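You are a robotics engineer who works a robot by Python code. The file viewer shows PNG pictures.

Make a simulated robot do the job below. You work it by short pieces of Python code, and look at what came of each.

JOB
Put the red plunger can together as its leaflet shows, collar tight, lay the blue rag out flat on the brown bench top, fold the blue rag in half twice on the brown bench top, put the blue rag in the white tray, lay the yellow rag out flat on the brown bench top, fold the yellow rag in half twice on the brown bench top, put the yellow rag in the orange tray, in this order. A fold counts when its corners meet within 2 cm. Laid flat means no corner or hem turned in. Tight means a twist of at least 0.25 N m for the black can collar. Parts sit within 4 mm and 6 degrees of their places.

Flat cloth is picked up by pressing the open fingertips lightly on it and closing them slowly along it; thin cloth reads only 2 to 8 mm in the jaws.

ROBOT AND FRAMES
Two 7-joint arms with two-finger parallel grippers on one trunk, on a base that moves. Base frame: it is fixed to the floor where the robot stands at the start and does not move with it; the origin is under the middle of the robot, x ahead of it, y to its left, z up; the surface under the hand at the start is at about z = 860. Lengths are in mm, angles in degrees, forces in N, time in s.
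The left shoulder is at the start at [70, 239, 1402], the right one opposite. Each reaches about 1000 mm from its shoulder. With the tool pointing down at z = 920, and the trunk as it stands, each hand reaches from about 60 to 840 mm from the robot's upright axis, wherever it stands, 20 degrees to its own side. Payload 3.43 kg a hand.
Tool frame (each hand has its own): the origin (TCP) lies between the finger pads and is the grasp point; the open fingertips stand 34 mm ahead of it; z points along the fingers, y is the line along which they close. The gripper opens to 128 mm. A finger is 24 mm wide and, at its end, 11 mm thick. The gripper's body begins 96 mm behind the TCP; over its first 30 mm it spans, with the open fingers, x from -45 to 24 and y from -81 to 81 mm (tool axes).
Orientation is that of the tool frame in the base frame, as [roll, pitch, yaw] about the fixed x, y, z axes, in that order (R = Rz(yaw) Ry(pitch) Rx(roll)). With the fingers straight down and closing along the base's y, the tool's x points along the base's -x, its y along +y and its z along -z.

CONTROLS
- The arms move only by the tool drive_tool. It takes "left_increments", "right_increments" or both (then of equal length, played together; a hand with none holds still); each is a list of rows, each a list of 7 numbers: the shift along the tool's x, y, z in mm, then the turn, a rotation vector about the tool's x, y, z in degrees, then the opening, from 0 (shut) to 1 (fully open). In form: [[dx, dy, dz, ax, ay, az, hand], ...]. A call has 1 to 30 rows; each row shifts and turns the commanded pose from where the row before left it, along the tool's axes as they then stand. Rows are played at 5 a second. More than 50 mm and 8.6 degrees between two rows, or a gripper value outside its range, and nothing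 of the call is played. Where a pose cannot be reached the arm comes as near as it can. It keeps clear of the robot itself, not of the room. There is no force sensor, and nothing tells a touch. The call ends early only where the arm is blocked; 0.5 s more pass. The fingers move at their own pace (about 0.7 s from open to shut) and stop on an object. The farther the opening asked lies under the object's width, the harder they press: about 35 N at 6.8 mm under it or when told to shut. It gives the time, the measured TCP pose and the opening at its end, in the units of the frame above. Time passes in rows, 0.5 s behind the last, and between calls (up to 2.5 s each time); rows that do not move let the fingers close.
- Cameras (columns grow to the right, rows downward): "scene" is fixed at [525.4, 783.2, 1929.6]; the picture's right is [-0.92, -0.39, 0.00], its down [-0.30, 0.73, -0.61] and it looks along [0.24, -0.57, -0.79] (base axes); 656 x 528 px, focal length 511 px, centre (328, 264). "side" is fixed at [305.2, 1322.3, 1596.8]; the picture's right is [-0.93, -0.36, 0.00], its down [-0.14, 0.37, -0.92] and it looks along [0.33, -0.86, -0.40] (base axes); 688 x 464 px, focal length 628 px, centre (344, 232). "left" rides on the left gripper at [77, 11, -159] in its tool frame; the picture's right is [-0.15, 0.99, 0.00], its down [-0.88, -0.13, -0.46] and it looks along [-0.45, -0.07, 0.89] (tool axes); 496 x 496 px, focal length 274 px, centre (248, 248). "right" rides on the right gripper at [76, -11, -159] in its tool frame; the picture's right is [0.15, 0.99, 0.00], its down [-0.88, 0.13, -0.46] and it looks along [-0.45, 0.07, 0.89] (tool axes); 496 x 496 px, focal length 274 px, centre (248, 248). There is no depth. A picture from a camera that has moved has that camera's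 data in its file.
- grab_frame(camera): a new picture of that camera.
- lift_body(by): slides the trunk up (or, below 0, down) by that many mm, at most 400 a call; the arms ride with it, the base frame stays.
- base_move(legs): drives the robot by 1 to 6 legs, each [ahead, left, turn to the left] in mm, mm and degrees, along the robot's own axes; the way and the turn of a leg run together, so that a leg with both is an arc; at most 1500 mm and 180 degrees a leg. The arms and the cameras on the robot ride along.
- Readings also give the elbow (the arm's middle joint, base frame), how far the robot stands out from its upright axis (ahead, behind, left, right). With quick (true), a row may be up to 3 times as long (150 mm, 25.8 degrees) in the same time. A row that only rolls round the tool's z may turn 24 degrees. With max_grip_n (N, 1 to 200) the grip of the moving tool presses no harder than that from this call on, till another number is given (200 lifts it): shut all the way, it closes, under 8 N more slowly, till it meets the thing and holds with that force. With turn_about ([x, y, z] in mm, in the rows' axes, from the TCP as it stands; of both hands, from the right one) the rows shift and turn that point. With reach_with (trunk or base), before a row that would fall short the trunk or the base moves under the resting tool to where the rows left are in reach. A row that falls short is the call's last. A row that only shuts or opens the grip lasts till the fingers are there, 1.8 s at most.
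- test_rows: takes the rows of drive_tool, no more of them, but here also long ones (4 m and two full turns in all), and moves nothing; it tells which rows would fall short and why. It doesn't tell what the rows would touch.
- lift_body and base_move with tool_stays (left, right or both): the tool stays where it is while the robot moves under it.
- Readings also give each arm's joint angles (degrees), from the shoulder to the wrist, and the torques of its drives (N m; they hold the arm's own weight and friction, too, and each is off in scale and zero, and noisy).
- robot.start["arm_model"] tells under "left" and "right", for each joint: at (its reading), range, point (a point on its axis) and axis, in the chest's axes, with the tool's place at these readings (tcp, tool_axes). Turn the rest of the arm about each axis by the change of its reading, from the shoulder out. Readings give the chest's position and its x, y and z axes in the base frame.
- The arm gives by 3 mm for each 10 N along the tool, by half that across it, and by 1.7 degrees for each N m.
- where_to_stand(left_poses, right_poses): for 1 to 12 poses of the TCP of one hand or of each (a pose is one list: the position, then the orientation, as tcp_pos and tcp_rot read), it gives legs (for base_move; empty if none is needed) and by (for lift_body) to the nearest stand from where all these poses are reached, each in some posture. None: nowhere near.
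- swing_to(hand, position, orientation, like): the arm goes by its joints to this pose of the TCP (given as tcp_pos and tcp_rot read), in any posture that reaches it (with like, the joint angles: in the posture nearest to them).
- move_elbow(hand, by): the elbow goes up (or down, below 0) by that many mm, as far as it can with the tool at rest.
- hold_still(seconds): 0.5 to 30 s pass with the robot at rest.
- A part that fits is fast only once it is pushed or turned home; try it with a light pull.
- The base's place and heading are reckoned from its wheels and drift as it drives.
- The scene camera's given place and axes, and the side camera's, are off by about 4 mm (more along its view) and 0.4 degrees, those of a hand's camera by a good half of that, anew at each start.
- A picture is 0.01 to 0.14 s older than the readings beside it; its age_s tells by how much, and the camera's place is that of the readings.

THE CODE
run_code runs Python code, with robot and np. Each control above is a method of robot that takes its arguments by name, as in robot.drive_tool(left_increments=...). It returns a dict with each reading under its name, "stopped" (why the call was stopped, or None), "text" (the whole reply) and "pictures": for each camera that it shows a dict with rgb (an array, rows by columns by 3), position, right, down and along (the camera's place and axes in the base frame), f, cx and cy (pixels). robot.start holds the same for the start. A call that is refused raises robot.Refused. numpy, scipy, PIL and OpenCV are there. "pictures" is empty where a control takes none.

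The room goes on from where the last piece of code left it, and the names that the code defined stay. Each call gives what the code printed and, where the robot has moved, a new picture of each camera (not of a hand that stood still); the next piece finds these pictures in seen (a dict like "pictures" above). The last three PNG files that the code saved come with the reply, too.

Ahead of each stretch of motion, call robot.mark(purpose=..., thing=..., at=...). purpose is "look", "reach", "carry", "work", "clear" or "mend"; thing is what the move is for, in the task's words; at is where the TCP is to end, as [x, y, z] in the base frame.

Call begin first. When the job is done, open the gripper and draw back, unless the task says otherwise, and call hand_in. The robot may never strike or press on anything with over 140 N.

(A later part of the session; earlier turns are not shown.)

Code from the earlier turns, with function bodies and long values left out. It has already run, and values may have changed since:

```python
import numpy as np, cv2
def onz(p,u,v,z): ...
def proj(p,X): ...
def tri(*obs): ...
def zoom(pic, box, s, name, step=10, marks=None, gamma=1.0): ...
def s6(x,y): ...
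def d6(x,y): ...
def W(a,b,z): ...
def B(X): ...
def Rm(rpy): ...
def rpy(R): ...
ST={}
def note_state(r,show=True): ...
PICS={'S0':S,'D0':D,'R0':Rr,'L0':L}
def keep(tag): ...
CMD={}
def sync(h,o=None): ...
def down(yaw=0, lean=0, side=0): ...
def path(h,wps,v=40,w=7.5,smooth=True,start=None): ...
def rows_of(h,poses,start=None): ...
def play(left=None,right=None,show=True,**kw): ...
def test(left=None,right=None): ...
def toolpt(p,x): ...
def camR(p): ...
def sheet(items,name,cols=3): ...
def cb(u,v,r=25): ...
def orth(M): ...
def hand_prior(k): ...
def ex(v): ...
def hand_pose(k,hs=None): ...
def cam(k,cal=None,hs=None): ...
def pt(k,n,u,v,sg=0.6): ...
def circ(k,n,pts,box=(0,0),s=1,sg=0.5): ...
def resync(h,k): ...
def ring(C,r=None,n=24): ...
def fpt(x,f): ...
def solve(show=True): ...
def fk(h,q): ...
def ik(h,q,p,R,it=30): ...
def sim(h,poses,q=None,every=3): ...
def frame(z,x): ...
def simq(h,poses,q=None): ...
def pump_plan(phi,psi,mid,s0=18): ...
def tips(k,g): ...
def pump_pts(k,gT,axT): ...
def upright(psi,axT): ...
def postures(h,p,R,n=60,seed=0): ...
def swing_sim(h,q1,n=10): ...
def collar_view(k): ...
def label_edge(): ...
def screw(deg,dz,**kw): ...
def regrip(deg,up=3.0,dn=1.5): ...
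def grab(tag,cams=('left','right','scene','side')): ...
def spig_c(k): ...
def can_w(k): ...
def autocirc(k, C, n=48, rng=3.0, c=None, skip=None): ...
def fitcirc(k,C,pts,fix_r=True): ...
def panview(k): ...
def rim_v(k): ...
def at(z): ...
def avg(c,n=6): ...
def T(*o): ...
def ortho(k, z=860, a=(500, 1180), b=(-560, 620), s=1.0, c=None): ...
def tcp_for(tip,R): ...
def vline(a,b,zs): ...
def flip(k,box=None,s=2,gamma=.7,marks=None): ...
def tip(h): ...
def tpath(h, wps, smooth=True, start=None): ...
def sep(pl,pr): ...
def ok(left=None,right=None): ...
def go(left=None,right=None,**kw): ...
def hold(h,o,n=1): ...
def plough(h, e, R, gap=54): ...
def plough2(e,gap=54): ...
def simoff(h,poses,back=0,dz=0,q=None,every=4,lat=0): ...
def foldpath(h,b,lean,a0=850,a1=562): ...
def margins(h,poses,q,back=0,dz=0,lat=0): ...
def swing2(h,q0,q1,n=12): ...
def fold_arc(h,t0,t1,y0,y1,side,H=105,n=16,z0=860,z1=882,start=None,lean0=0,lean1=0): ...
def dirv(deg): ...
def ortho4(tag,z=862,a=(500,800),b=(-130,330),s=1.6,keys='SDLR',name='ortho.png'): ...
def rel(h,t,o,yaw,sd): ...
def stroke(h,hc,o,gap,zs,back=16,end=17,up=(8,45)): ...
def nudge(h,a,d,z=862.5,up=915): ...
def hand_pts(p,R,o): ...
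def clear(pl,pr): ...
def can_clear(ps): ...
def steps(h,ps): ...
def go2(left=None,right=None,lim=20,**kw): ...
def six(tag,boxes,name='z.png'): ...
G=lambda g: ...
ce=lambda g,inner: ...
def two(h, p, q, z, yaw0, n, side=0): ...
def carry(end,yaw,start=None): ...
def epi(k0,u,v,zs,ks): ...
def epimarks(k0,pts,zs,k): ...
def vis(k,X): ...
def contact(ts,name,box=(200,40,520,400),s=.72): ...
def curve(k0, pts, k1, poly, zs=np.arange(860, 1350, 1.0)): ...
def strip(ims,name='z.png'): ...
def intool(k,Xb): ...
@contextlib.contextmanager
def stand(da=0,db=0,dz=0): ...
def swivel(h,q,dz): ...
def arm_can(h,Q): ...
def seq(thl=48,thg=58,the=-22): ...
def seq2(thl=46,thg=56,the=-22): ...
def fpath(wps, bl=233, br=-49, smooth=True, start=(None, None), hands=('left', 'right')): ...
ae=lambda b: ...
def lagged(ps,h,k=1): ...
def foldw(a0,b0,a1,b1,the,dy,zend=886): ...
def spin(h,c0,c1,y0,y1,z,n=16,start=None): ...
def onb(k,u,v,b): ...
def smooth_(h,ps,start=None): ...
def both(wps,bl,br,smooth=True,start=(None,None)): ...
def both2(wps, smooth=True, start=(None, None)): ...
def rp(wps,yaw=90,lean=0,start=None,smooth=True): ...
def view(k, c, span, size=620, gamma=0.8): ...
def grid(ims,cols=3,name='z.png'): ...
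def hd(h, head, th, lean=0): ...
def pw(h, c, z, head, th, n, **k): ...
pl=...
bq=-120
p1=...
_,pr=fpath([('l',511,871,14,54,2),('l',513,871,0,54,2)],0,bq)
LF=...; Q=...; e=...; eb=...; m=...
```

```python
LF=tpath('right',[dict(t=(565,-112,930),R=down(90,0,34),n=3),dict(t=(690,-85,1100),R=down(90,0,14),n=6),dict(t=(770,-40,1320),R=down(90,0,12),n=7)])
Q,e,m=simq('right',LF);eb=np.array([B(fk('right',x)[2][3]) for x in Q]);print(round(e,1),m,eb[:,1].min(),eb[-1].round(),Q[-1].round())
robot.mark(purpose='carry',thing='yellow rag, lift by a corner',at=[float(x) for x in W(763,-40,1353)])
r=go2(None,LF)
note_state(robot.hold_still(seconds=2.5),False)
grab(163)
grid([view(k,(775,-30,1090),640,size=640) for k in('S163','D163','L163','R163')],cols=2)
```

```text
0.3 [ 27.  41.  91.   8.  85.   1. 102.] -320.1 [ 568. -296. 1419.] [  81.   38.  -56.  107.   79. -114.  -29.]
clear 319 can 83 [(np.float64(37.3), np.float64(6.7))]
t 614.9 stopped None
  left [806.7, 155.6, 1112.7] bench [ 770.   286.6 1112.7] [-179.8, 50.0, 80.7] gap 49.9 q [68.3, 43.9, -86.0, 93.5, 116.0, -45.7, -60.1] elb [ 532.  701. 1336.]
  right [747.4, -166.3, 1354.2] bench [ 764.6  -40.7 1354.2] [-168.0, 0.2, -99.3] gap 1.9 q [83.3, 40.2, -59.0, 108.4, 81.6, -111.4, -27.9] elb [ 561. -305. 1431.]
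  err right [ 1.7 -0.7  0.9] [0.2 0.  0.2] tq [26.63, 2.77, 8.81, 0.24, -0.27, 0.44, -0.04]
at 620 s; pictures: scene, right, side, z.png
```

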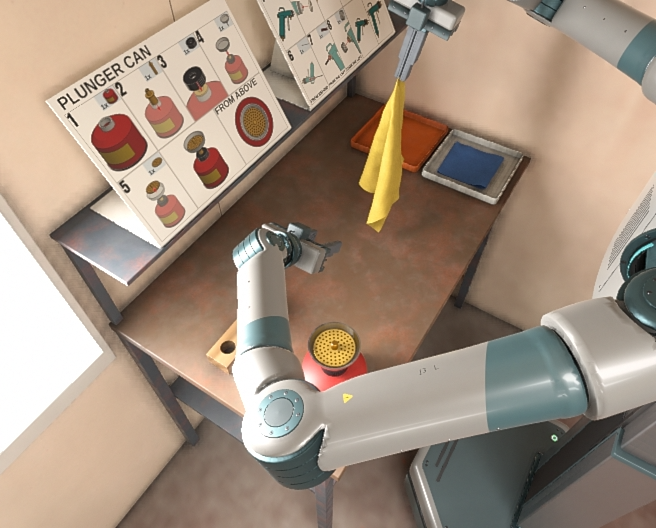

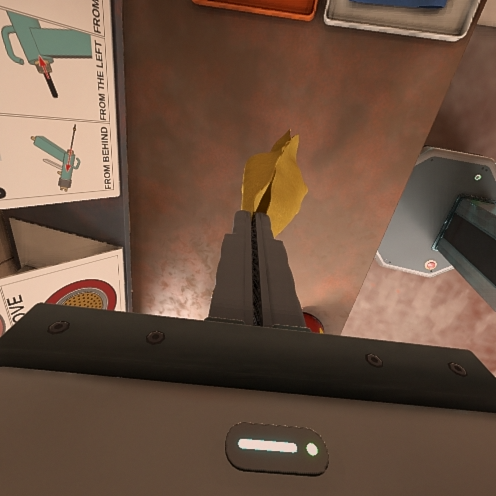

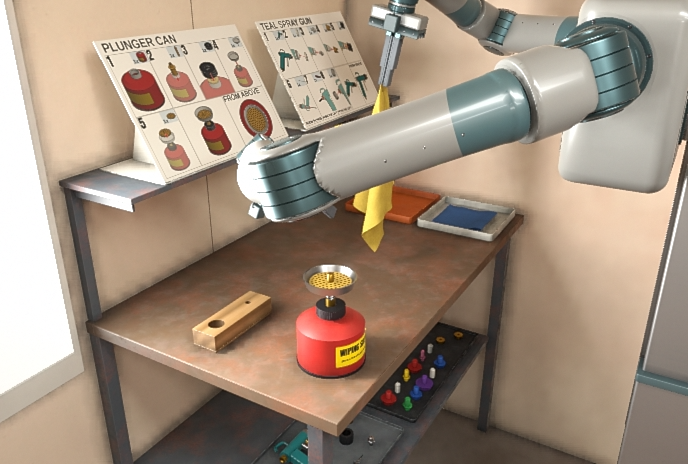

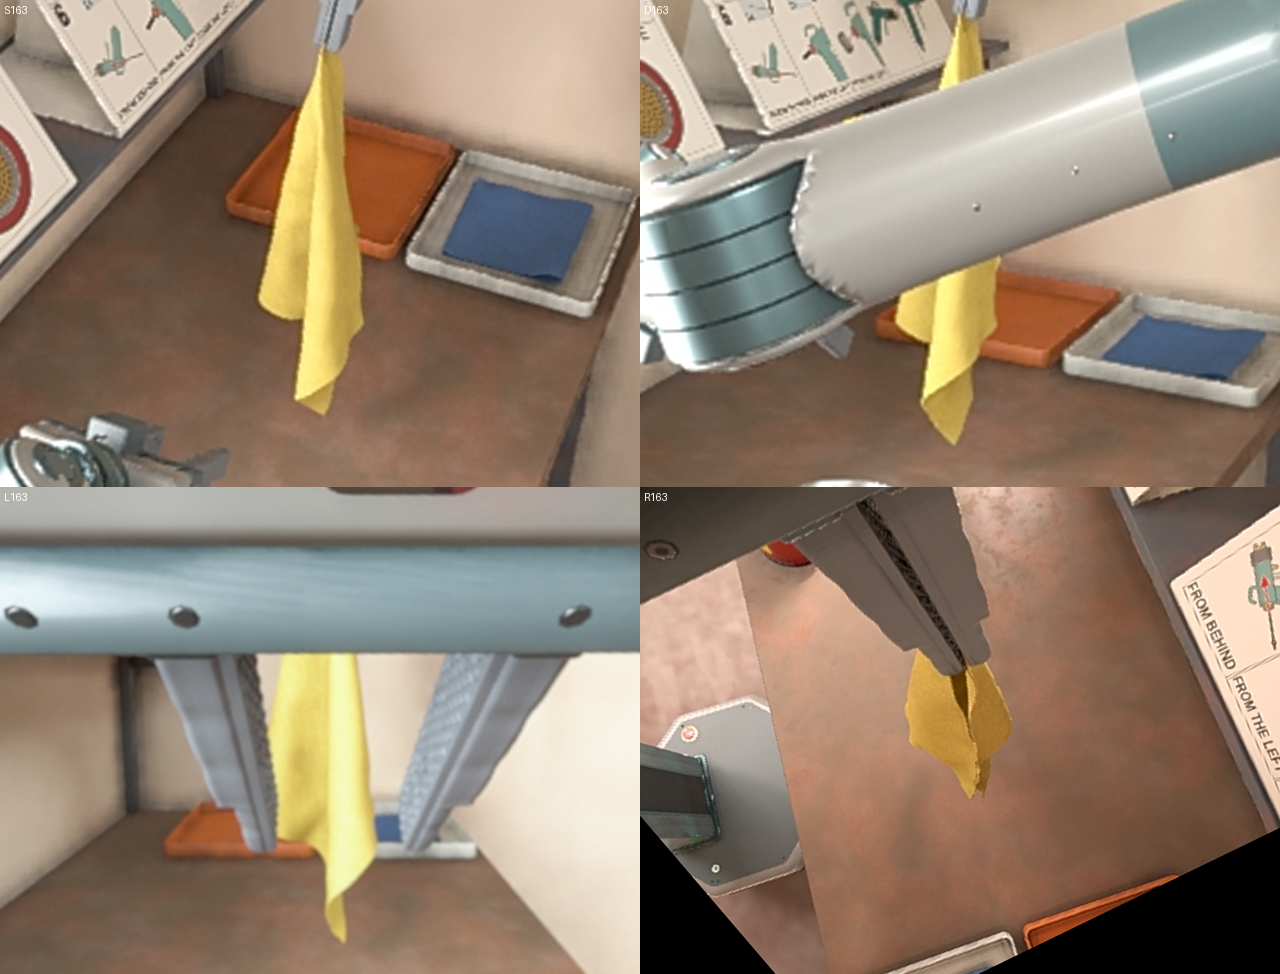

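```python
sheet([('R163',(225,120,325,250),7.5),('S163',(345,70,420,240),5.7),('L163',(215,170,290,325),6.3)],'z.png')
print('bottom',T(('S163',378,232),('D163',375,252),('L163',240,179)))
for z in(1010,1030,1050,1070): print(z,[B(onz(cam('R163'),u,v,z)).round().tolist() for u,v in[(297,136),(290,130),(308,190),(245,165),(282,232)]])
```

```text
bottom (array([748. ,  35.4, 919. ]), [3.6, 13.2, 16.0])
1010 [[763.0, -88.0, 1010.0], [776.0, -96.0, 1010.0], [723.0, -4.0, 1010.0], [843.0, -26.0, 1010.0], [752.0, 86.0, 1010.0]]
1030 [[762.0, -90.0, 1030.0], [775.0, -96.0, 1030.0], [724.0, -9.0, 1030.0], [840.0, -29.0, 1030.0], [751.0, 78.0, 1030.0]]
1050 [[762.0, -91.0, 1050.0], [774.0, -98.0, 1050.0], [725.0, -13.0, 1050.0], [836.0, -33.0, 1050.0], [751.0, 70.0, 1050.0]]
1070 [[761.0, -92.0, 1070.0], [773.0, -98.0, 1070.0], [726.0, -18.0, 1070.0], [832.0, -37.0, 1070.0], [751.0, 61.0, 1070.0]]
at 620 s; pictures: none, as the robot has not moved
```

```python
grab(164)
strip([zoom(PICS['R164'],(225,120,325,250),7.5,None),zoom(PICS['S164'],(345,70,420,240),5.7,None),zoom(PICS['L164'],(215,170,290,325),6.3,None)])
```

```text
at 620 s; pictures: z.png
```

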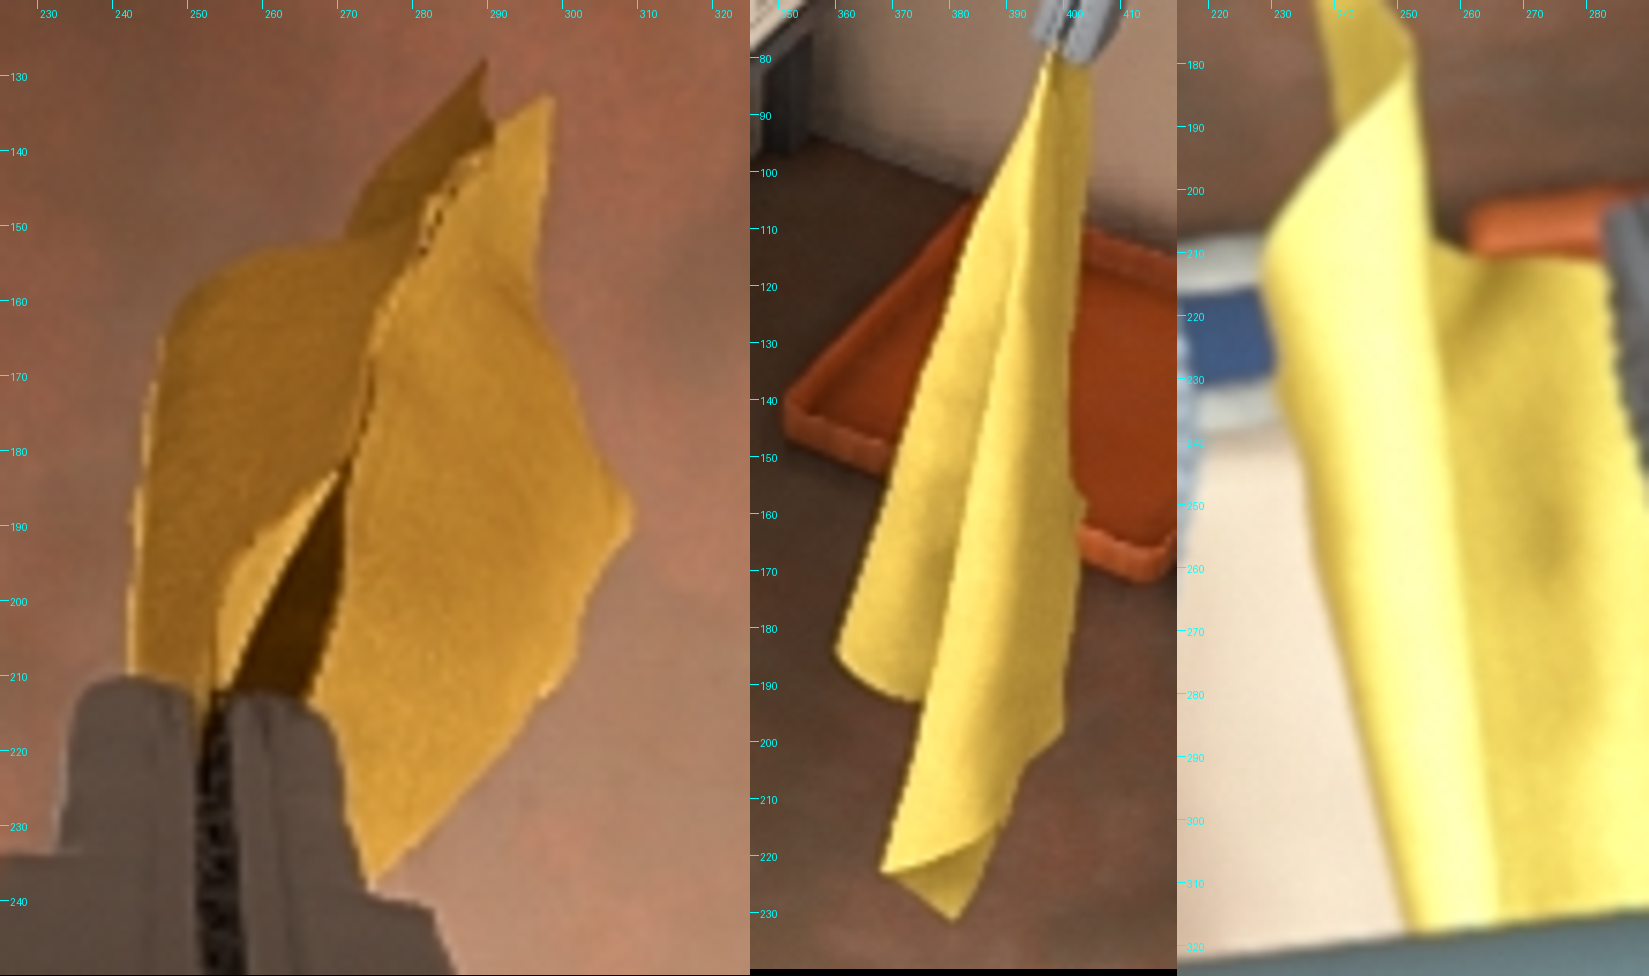

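```python
def turnp(t1,dy,th1,n,y0=90,th0=12):
    t0=B(tip('right'));w=[]
    for i in range(1,n+1):
        f=i/n;g=.45*f+.55*(1-np.cos(np.pi*f))/2
        w.append(dict(t=tuple(t0+(np.array(t1)-t0)*g),R=down(y0+dy*g,0,th0+(th1-th0)*g),n=1))
    return tpath('right',w,smooth=False)
for t1,dy,th1,up in[((760,10,1320),-140,12,0),((760,10,1320),-120,12,0),((760,10,1320),-105,12,0),((760,10,1320),-140,12,120),((760,10,1320),-120,12,120),((780,-40,1320),-140,12,0),((760,10,1320),165,12,0),((760,10,1320),165,12,120)]:
    p=turnp(t1,dy,th1,24);q=swivel('right',ST['right_joint angles'],up) if up else None
    Q,e,m=simq('right',p,q);print(t1,dy,up,round(e,1),m,B(fk('right',Q[-1])[2][3]).round(),Q[-1].round())
for hdg in(-90,-60,-35,-15):
    c=np.array([760,10])-55*np.array([np.cos(np.radians(hdg)),np.sin(np.radians(hdg))])
    pl=tpath('left',[dict(t=(*(c-60*np.array([np.cos(np.radians(hdg)),np.sin(np.radians(hdg))])),1060),R=down(360+hdg,76),n=14),dict(t=(*c,1045),n=4)])
    Q,e,m=simq('left',pl);print('L',hdg,round(e,1),m,arm_can('left',Q),min(can_clear(pl)),B(fk('left',Q[-1])[2][3]).round(),Q[-1].round())
```

```text
(760, 10, 1320) -140 0 0.3 [73. 51. 66. 36. 64.  1. 60.] [ 612. -222. 1507.] [  97.   28.  -81.   87.  100. -114.  112.]
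(760, 10, 1320) -120 0 0.3 [73. 50. 66. 36. 67.  1. 78.] [ 612. -220. 1510.] [  97.   27.  -81.   90.   97. -114.   94.]
(760, 10, 1320) -105 0 0.3 [73. 51. 66. 36. 69.  1. 92.] [ 612. -222. 1509.] [  97.   28.  -81.   93.   95. -114.   80.]
(760, 10, 1320) -140 120 0.3 [59. 50. 43. 36. 52. 16. 65.] [ 593. -219. 1590.] [ 111.   27. -104.   87.  112.  -99.  107.]
(760, 10, 1320) -120 120 0.3 [59. 50. 44. 36. 55. 16. 82.] [ 593. -218. 1590.] [ 111.   27. -103.   90.  109.  -99.   90.]
(780, -40, 1320) -140 0 0.3 [72. 54. 65. 36. 66.  1. 68.] [ 600. -247. 1510.] [  98.   31.  -82.   84.   98. -114.  104.]
(760, 10, 1320) 165 0 86.5 [83. 52. 83. 36. 66.  1.  1.] [ 609. -236. 1449.] [  87.   29.  -64.   85.   98. -114. -171.]
(760, 10, 1320) 165 120 86.5 [63. 52. 53. 36. 56.  1.  1.] [ 609. -236. 1449.] [  87.   29.  -64.   85.   98. -114. -171.]
L -90 0.2 [103.  46.  62.  52.  31.  69.  84.] 30 35 [ 530.  564. 1186.] [ 47.  23. -71.  76. 131. -39. -88.]
L -60 0.1 [ 90.  46.  49.  32.  48.  71. 112.] 28 0 [ 422.  571. 1101.] [ 27.  23. -60. 103.  32. -20.   3.]
L -35 0.2 [ 69.  29.  50.  22.  49.  72. 114.] 80 17 [ 299.  453. 1033.] [  7.   6. -50. 109. -20. -37.  30.]
L -15 0.3 [ 62.  16.  50.  19.  50.  60. 115.] 92 28 [ 252.  353. 1034.] [  1.  -7. -52. 103. -54. -49.  49.]
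at 620 s; pictures: none, as the robot has not moved
```

```python
pr=turnp((780,-40,1350),-135,12,22)
pl=tpath('left',[dict(t=(735,140,1150),R=down(285,58),n=7),dict(t=(680,85,1140),R=down(315,72),n=7),dict(t=(659,65,1090),R=down(325,76),n=7)])
print(ok(pl,pr),steps('left',pl),steps('right',pr),min(clear(pl,pr)),min(can_clear(pl)))
for h,p in(('left',pl),('right',pr)):
    Q,e,m=simq(h,p);print(h,round(e,1),m,arm_can(h,Q),B(fk(h,Q[-1])[2][3]).round(),Q[-1].round());assert arm_can(h,Q)>50
robot.mark(purpose='reach',thing='yellow rag, second corner',at=[float(x) for x in W(742,7,1073)])
r=go2(pl,pr)
note_state(robot.hold_still(seconds=3),False)
grab(165)
strip([zoom(PICS['R165'],(215,110,335,250),5.5,None),zoom(PICS['S165'],(340,50,440,240),4.5,None),zoom(PICS['L165'],(180,110,320,330),4,None)])
```

```text
True (np.float64(19.8), np.float64(4.7)) (np.float64(2.4), np.float64(8.0)) 225 79
left 0.2 [ 79.  38.  50.  15.  49.  60. 113.] 107 [ 330.  515. 1048.] [ 13.  15. -63. 123. -27. -52.  44.]
right 0.3 [68. 54. 62. 36. 63.  1. 73.] 620 [ 596. -243. 1538.] [ 102.   31.  -85.   83.  101. -114.   99.]
clear 225 can 79 [(np.float64(19.8), np.float64(4.7)), (np.float64(2.4), np.float64(8.0))]
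t 625.9 stopped None
  left [637.8, -22.8, 1100.5] bench [ 632.8   82.8 1100.5] [179.7, 75.7, 135.5] gap 49.9 q [16.2, 16.7, -67.2, 123.6, -28.7, -55.0, 48.3] elb [ 348.  524. 1060.]
  right [767.6, -163.6, 1383.3] bench [ 784.1  -34.7 1383.3] [-167.7, 0.0, 125.6] gap 1.9 q [112.6, 30.1, -102.9, 83.0, 110.3, -103.5, 95.6] elb [ 578. -240. 1598.]
  err left [ 0.8 -1.1  2.3] [0.23 0.2  0.29] tq [7.63, -0.74, 6.65, 9.86, -0.47, 0.75, -0.08]
  err right [-0.9  0.3  0. ] [-0.21  0.21  0.1 ] tq [30.5, -2.85, 9.23, -2.68, 0.04, -0.18, 0.09]
at 629 s; pictures: scene, right, left, side, z.png
```

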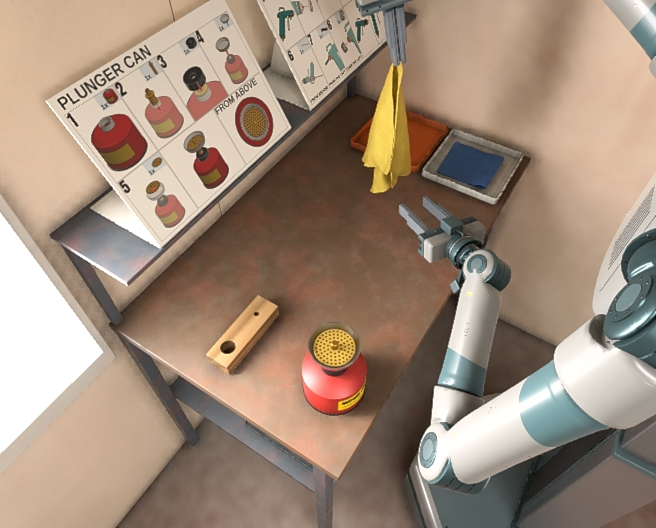

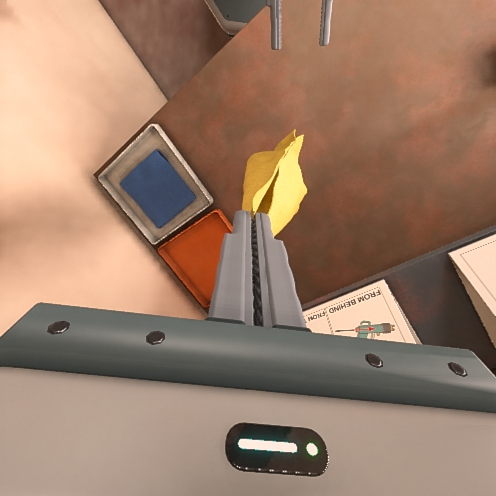

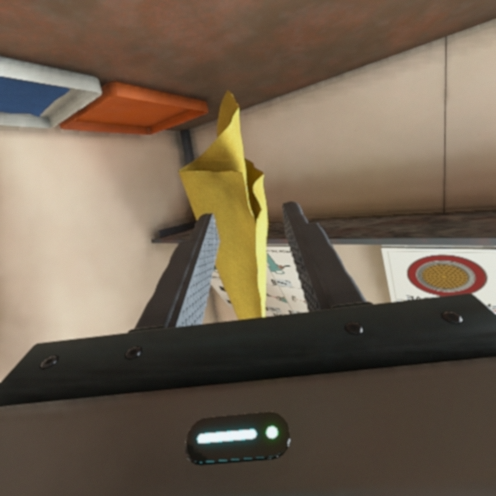

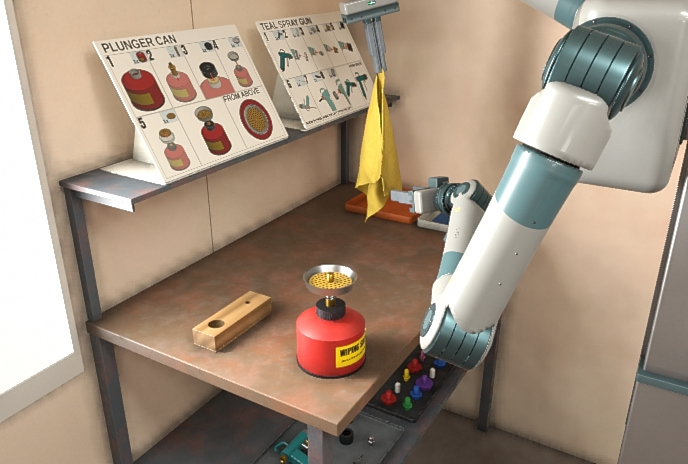

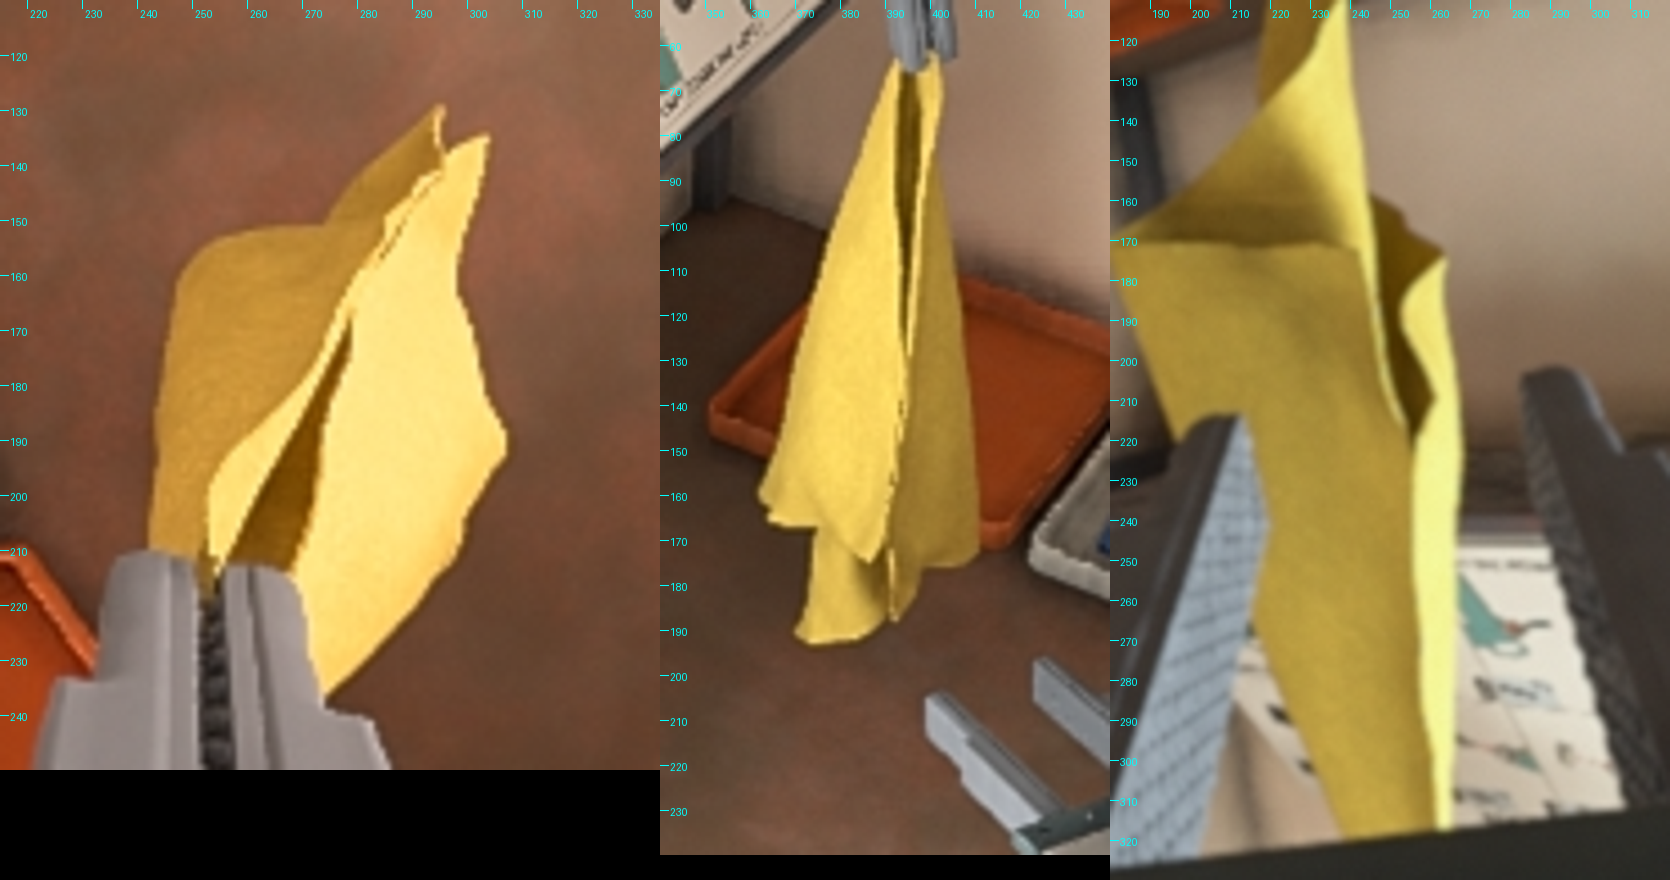

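```python
c5,e5=T(('R165',303.5,135),('S165',387,174.5),('L165',253,189));c4,e4=T(('R165',295,129),('S165',392,187.5),('L165',242,172))
print('c5',c5,e5,intool('L165',c5));print('c4',c4,e4,intool('L165',c4))
print(T(('R165',303.5,135),('L165',253,189)),T(('R165',295,129),('L165',242,172)))
print('c5 lower edge');curve('L165',[(257,181),(263,174)],'R165',[(303.5,135),(299,152),(298,162),(307,190)])
print('c4 lower edge');curve('L165',[(230,171.5),(215,171.5),(200,170.5)],'R165',[(295,129),(283,140),(274,151),(255,153),(248,160)])
print('c5 hem');curve('L165',[(257,200),(261,209),(256,221),(256,240)],'R165',[(303.5,135),(296,139),(288,148),(283,157),(279,168),(273,190)])
print('c4 hem');curve('L165',[(246,190),(251,208),(255,222)],'R165',[(295,129),(294,133),(296,139),(288,148),(283,157),(279,168)])
strip([zoom(PICS['R165'],(270,120,315,175),14,None),zoom(PICS['L165'],(225,150,280,240),9,None),zoom(PICS['D165'],(350,150,410,230),10,None)])
```

```text
c5 [ 756.3    4.  1075.2] [7.3, 9.7, 6.9] [-12.4   4.9 114.1]
c4 [ 739.9    2.5 1050.1] [1.4, 1.9, 1.2] [ 15.1  -5.7 108.1]
(array([ 752.4,    8.3, 1068.3]), [2.6, 2.6]) (array([ 738.8,    3.2, 1049. ]), [0.3, 0.3])
c5 lower edge
(257, 181) [ 804.   -24.  1059.4] 0.1 [301.7 173.6]
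(263, 174) [ 831.4  -31.3 1050.7] 0.2 [306.6 188.3]
c4 lower edge
(230, 171.5) [ 740.3  -14.2 1045.8] 0.2 [286.7 136.4]
(215, 171.5) [ 746.9  -42.8 1041.9] 0.1 [275. 150.]
(200, 170.5) [ 739.4  -60.  1037.8] 0.1 [264.8 152. ]
c5 hem
(257, 200) [ 752.9    8.1 1081.1] 0.2 [301.6 135.8]
(261, 209) [ 753.3   11.7 1091.6] 0.1 [303.5 135. ]
(256, 221) [ 751.9    3.4 1104.7] 0.1 [297.8 138.2]
(256, 240) [ 751.3    0.  1127.1] 0.1 [294.7 140.3]
c4 hem
(246, 190) [ 747.6   -1.3 1068.4] 0.1 [295.  136.2]
(251, 208) [ 7.5100e+02 -4.0000e-01  1.0892e+03] 0.0 [295.8 138.6]
(255, 222) [ 751.8    1.8 1105.8] 0.8 [296.8 138.8]
at 629 s; pictures: z.png
```

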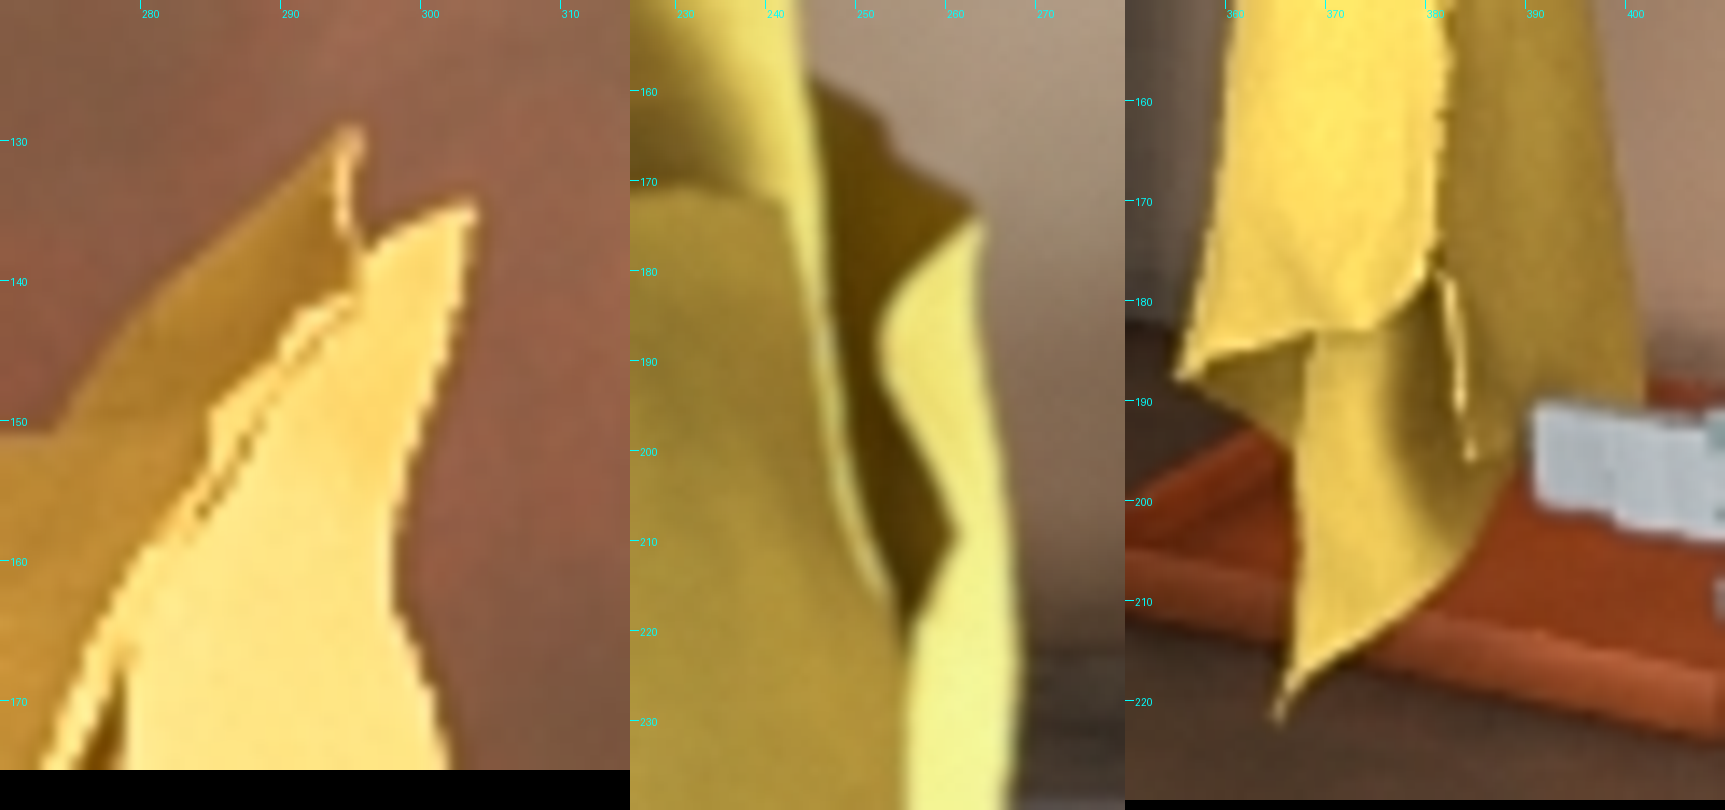

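```python
c5,e5=T(('R165',303.5,135),('L165',261,209));print(c5,e5,intool('L165',c5))
for X in[(747.6,-1.3,1068.4),(751,-.4,1089),(751.8,2,1105),(738.8,3.2,1049),(804,-24,1059.4),(746.9,-42.8,1041.9)]: print(X,intool('L165',X))
curve('L165',[(257,200),(253,189)],'R165',[(302.5,141),(299,152),(298,162)])
p0,R0,_=CMD['left'];pm,Rm_=hand_pose('L165')
def tl(wps):
    return path('left',[dict(p=p0+Rm_@np.array(w[:3],float),o=G(w[3]),n=w[4]) for w in wps])
pl=tl([(12,31,88,40,4),(12,30,127,40,4),(7,12,130,40,3),(-32,11,129,40,5)])
Q,e,m=simq('left',pl);print(e,m,arm_can('left',Q))
r=go2(pl,None)
note_state(robot.hold_still(seconds=1),False)
grab(166)
strip([zoom(PICS['R166'],(230,60,350,200),5,None),zoom(PICS['L166'],(180,140,320,330),4.5,None),zoom(PICS['D166'],(345,150,425,230),8,None)])
```

```text
[ 753.3   11.6 1091.6] [0.0, 0.0] [-26.5   9.4 103.5]
(747.6, -1.3, 1068.4) [ -4.7  -4.5 111.8]
(751, -0.4, 1089) [-25.3  -1.8 108.9]
(751.8, 2, 1105) [-40.6   0.7 104.2]
(738.8, 3.2, 1049) [ 16.5  -5.8 107.1]
(804, -24, 1059.4) [-10.8   8.9 171.5]
(746.9, -42.8, 1041.9) [ 15.2 -39.  140.7]
(257, 200) [7.6430e+02 1.0000e-01 1.0818e+03] 0.1 [301.  145.6]
(253, 189) [ 772.6   -9.5 1068.6] 0.0 [298.9 153. ]
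0.2496798950916492 [ 83.  31.  80.  23. 136.  62. 119.] 80
clear 225 can 165 [(np.float64(23.5), np.float64(0.0))]
t 633.0 stopped None
  left [739.3, -107.5, 1096.6] bench [ 746.9   16.  1096.6] [179.8, 75.5, 135.8] gap 40.0 q [28.1, 7.5, -65.0, 103.7, -21.4, -48.4, 50.1] elb [ 433.  454. 1089.]
  right [767.4, -163.7, 1383.2] bench [ 783.9  -34.8 1383.2] [-167.7, 0.0, 125.6] gap 1.9 q [112.6, 30.2, -102.8, 83.3, 110.4, -103.4, 95.8] elb [ 578. -241. 1600.]
  err left [-0.6 -1.4 -0.6] [0.33 0.38 0.49] tq [11.6, -5.75, 7.93, 9.28, -0.42, 0.51, -0.14]
at 635 s; pictures: scene, left, side, z.png
```

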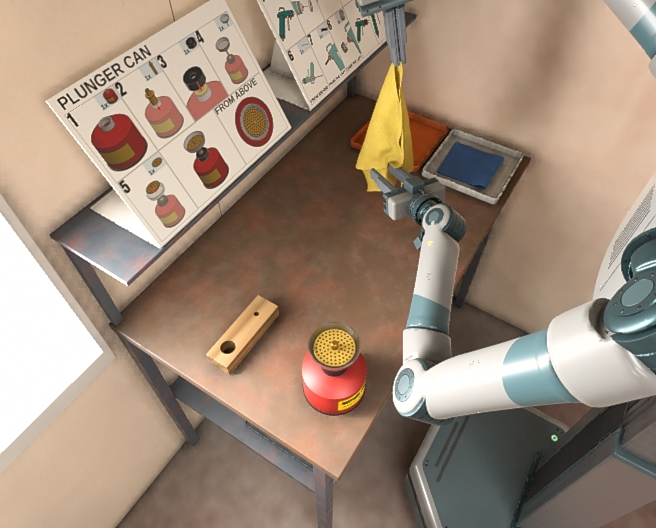

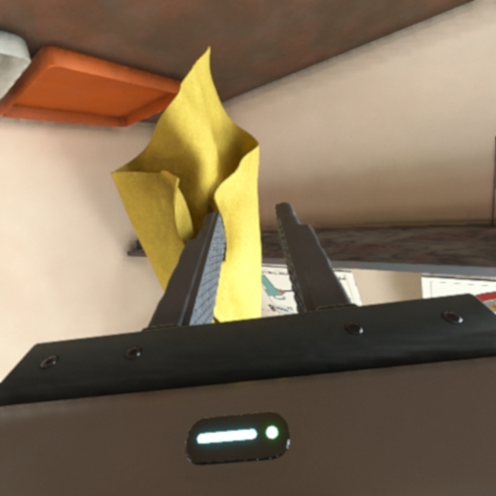

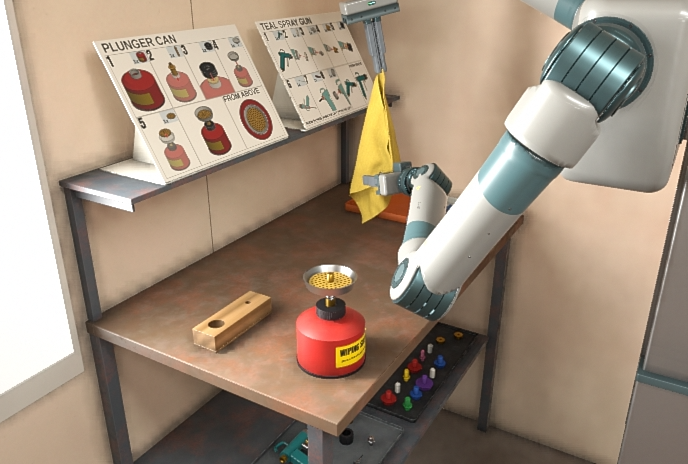

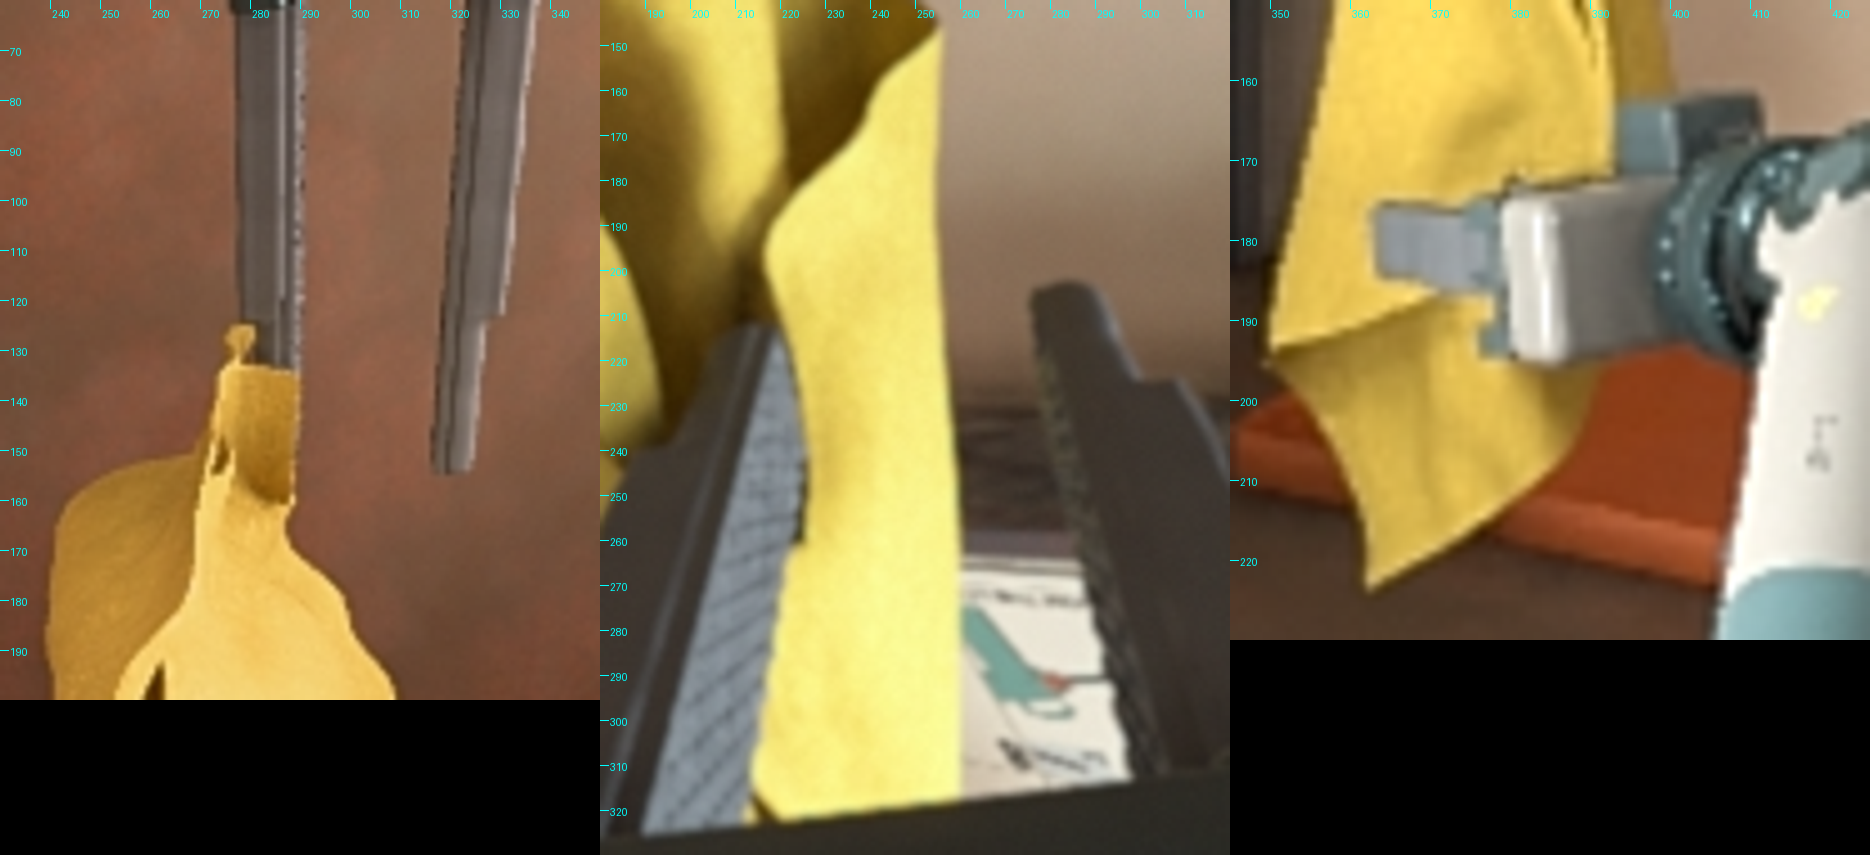

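```python
X,e=T(('R166',290,134),('L166',222,261));print(X,e,intool('L166',X))
X,e=T(('R166',288.5,160),('L166',226,235));print(X,e,intool('L166',X))
p,R=hand_pose('L166')
def tp(k,*pts): return proj(cam(k),np.array([p+R@(np.array(x,float)+[0,0,34]) for x in pts]))
pts=[(x,-20,z) for x in(-12,12) for z in(0,-10,-20,-30,-40)]
print(tp('L166',*pts).round());print(tp('R166',*pts).round())
strip([zoom(PICS['L166'],(185,180,265,325),6.5,None,marks=tp('L166',*pts)),zoom(PICS['R166'],(255,110,335,185),10,None,marks=tp('R166',*pts)),zoom(PICS['S166'],(365,140,420,200),10,None)])
```

```text
[ 740.2   -3.  1108.3] [0.4, 0.4] [-12.1 -20.7 -31.6]
[ 770.8  -24.9 1097.1] [0.6, 0.6] [-10.8 -21.4   7.6]
[[227. 240.]
 [226. 246.]
 [225. 253.]
 [224. 259.]
 [222. 267.]
 [221. 211.]
 [219. 216.]
 [218. 221.]
 [216. 227.]
 [215. 233.]]
[[290. 155.]
 [290. 149.]
 [290. 142.]
 [290. 135.]
 [290. 128.]
 [291. 150.]
 [291. 143.]
 [291. 137.]
 [291. 130.]
 [292. 123.]]
at 635 s; pictures: z.png
```

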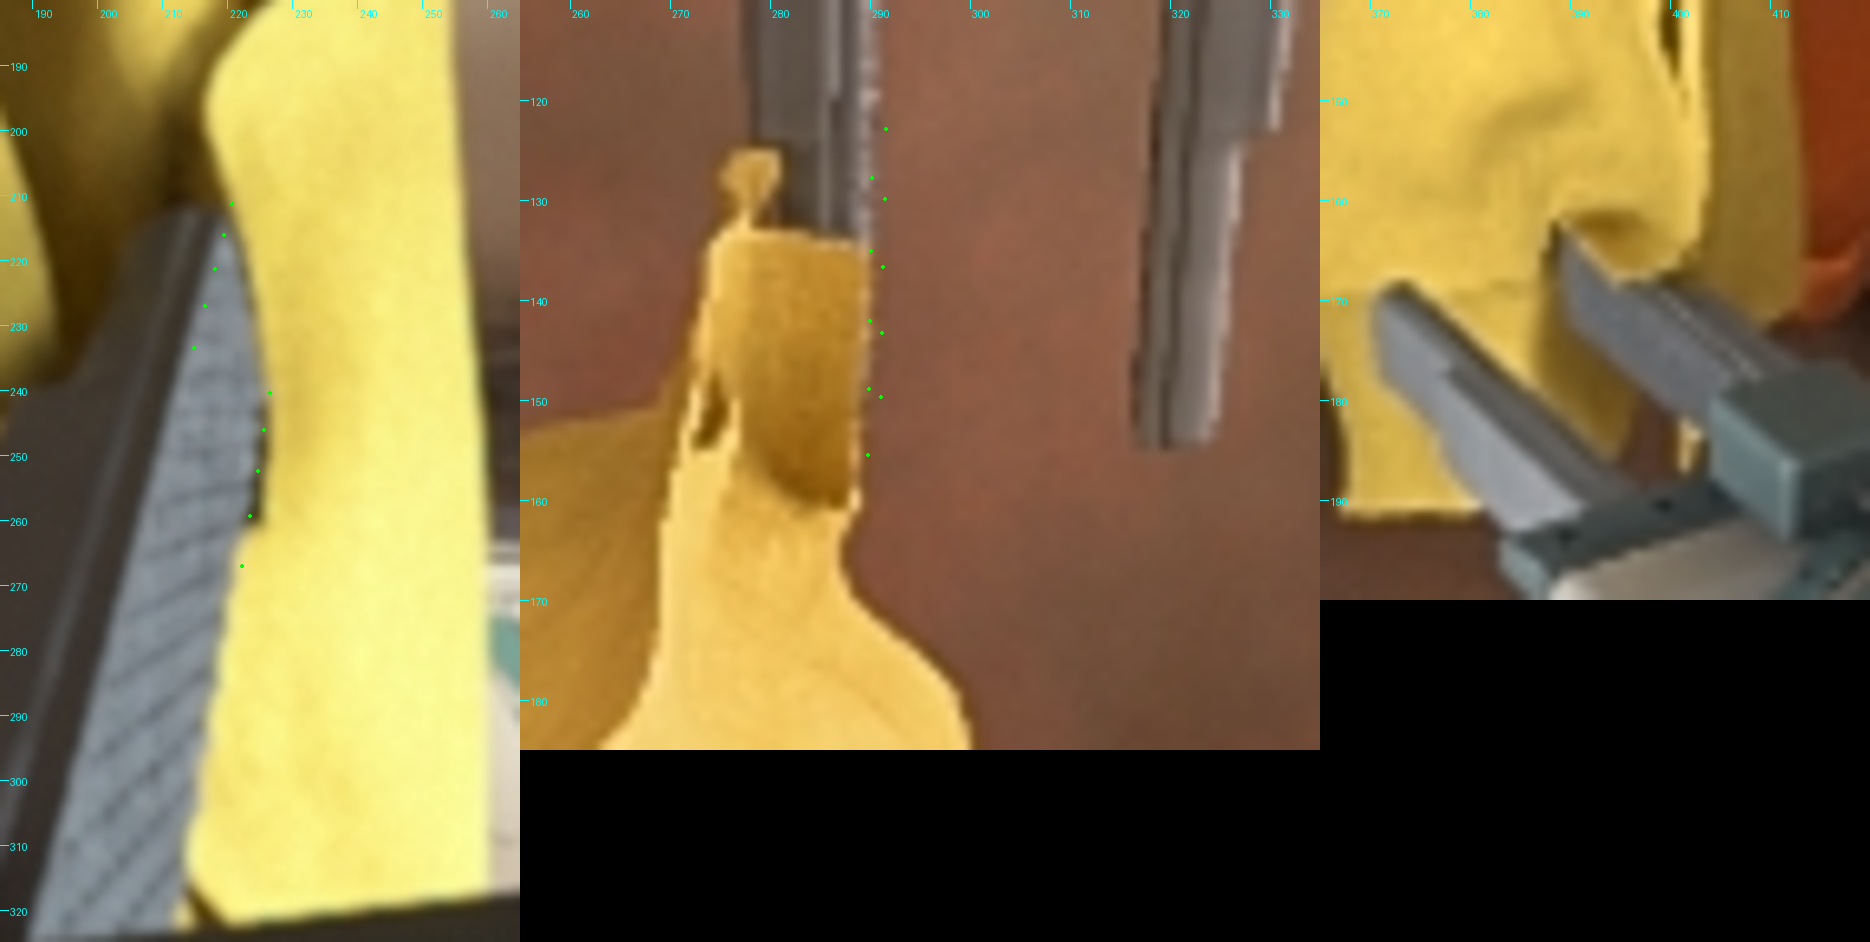

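```python
robot.mark(purpose='mend',thing='yellow rag, second corner',at=[float(x) for x in W(735,2,1080)])
pl=tl([(-10,10,126,40,3),(-8,-10,125,40,4)])
r=go2(pl,None)
note_state(robot.hold_still(seconds=2),False)
grab(167)
p,R=hand_pose('L167')
pts=[(x,-20,z) for x in(-12,12) for z in(0,-10,-20,-30,-40)]
strip([zoom(PICS['L167'],(165,160,285,325),5.5,None,marks=tp('L167',*pts)),zoom(PICS['R167'],(235,105,325,190),8,None,marks=tp('R167',*pts)),zoom(PICS['S167'],(365,140,425,205),9,None)])
```

```text
clear 229 can 202 [(np.float64(7.4), np.float64(0.0))]
t 637.3 stopped None
  left [719.0, -114.2, 1075.2] bench [ 728.     6.  1075.2] [179.9, 75.5, 135.9] gap 40.0 q [24.6, 6.0, -65.2, 102.1, -25.7, -46.7, 50.8] elb [ 412.  444. 1073.]
  right [767.3, -163.8, 1383.2] bench [ 783.8  -34.9 1383.2] [-167.7, 0.0, 125.6] gap 1.9 q [112.6, 30.2, -102.8, 83.3, 110.4, -103.4, 95.8] elb [ 578. -241. 1600.]
  err left [0.5 0.3 0.3] [0.31 0.4  0.5 ] tq [10.48, -6.59, 6.9, 9.16, -0.54, 0.55, -0.19]
at 640 s; pictures: scene, left, side, z.png
```

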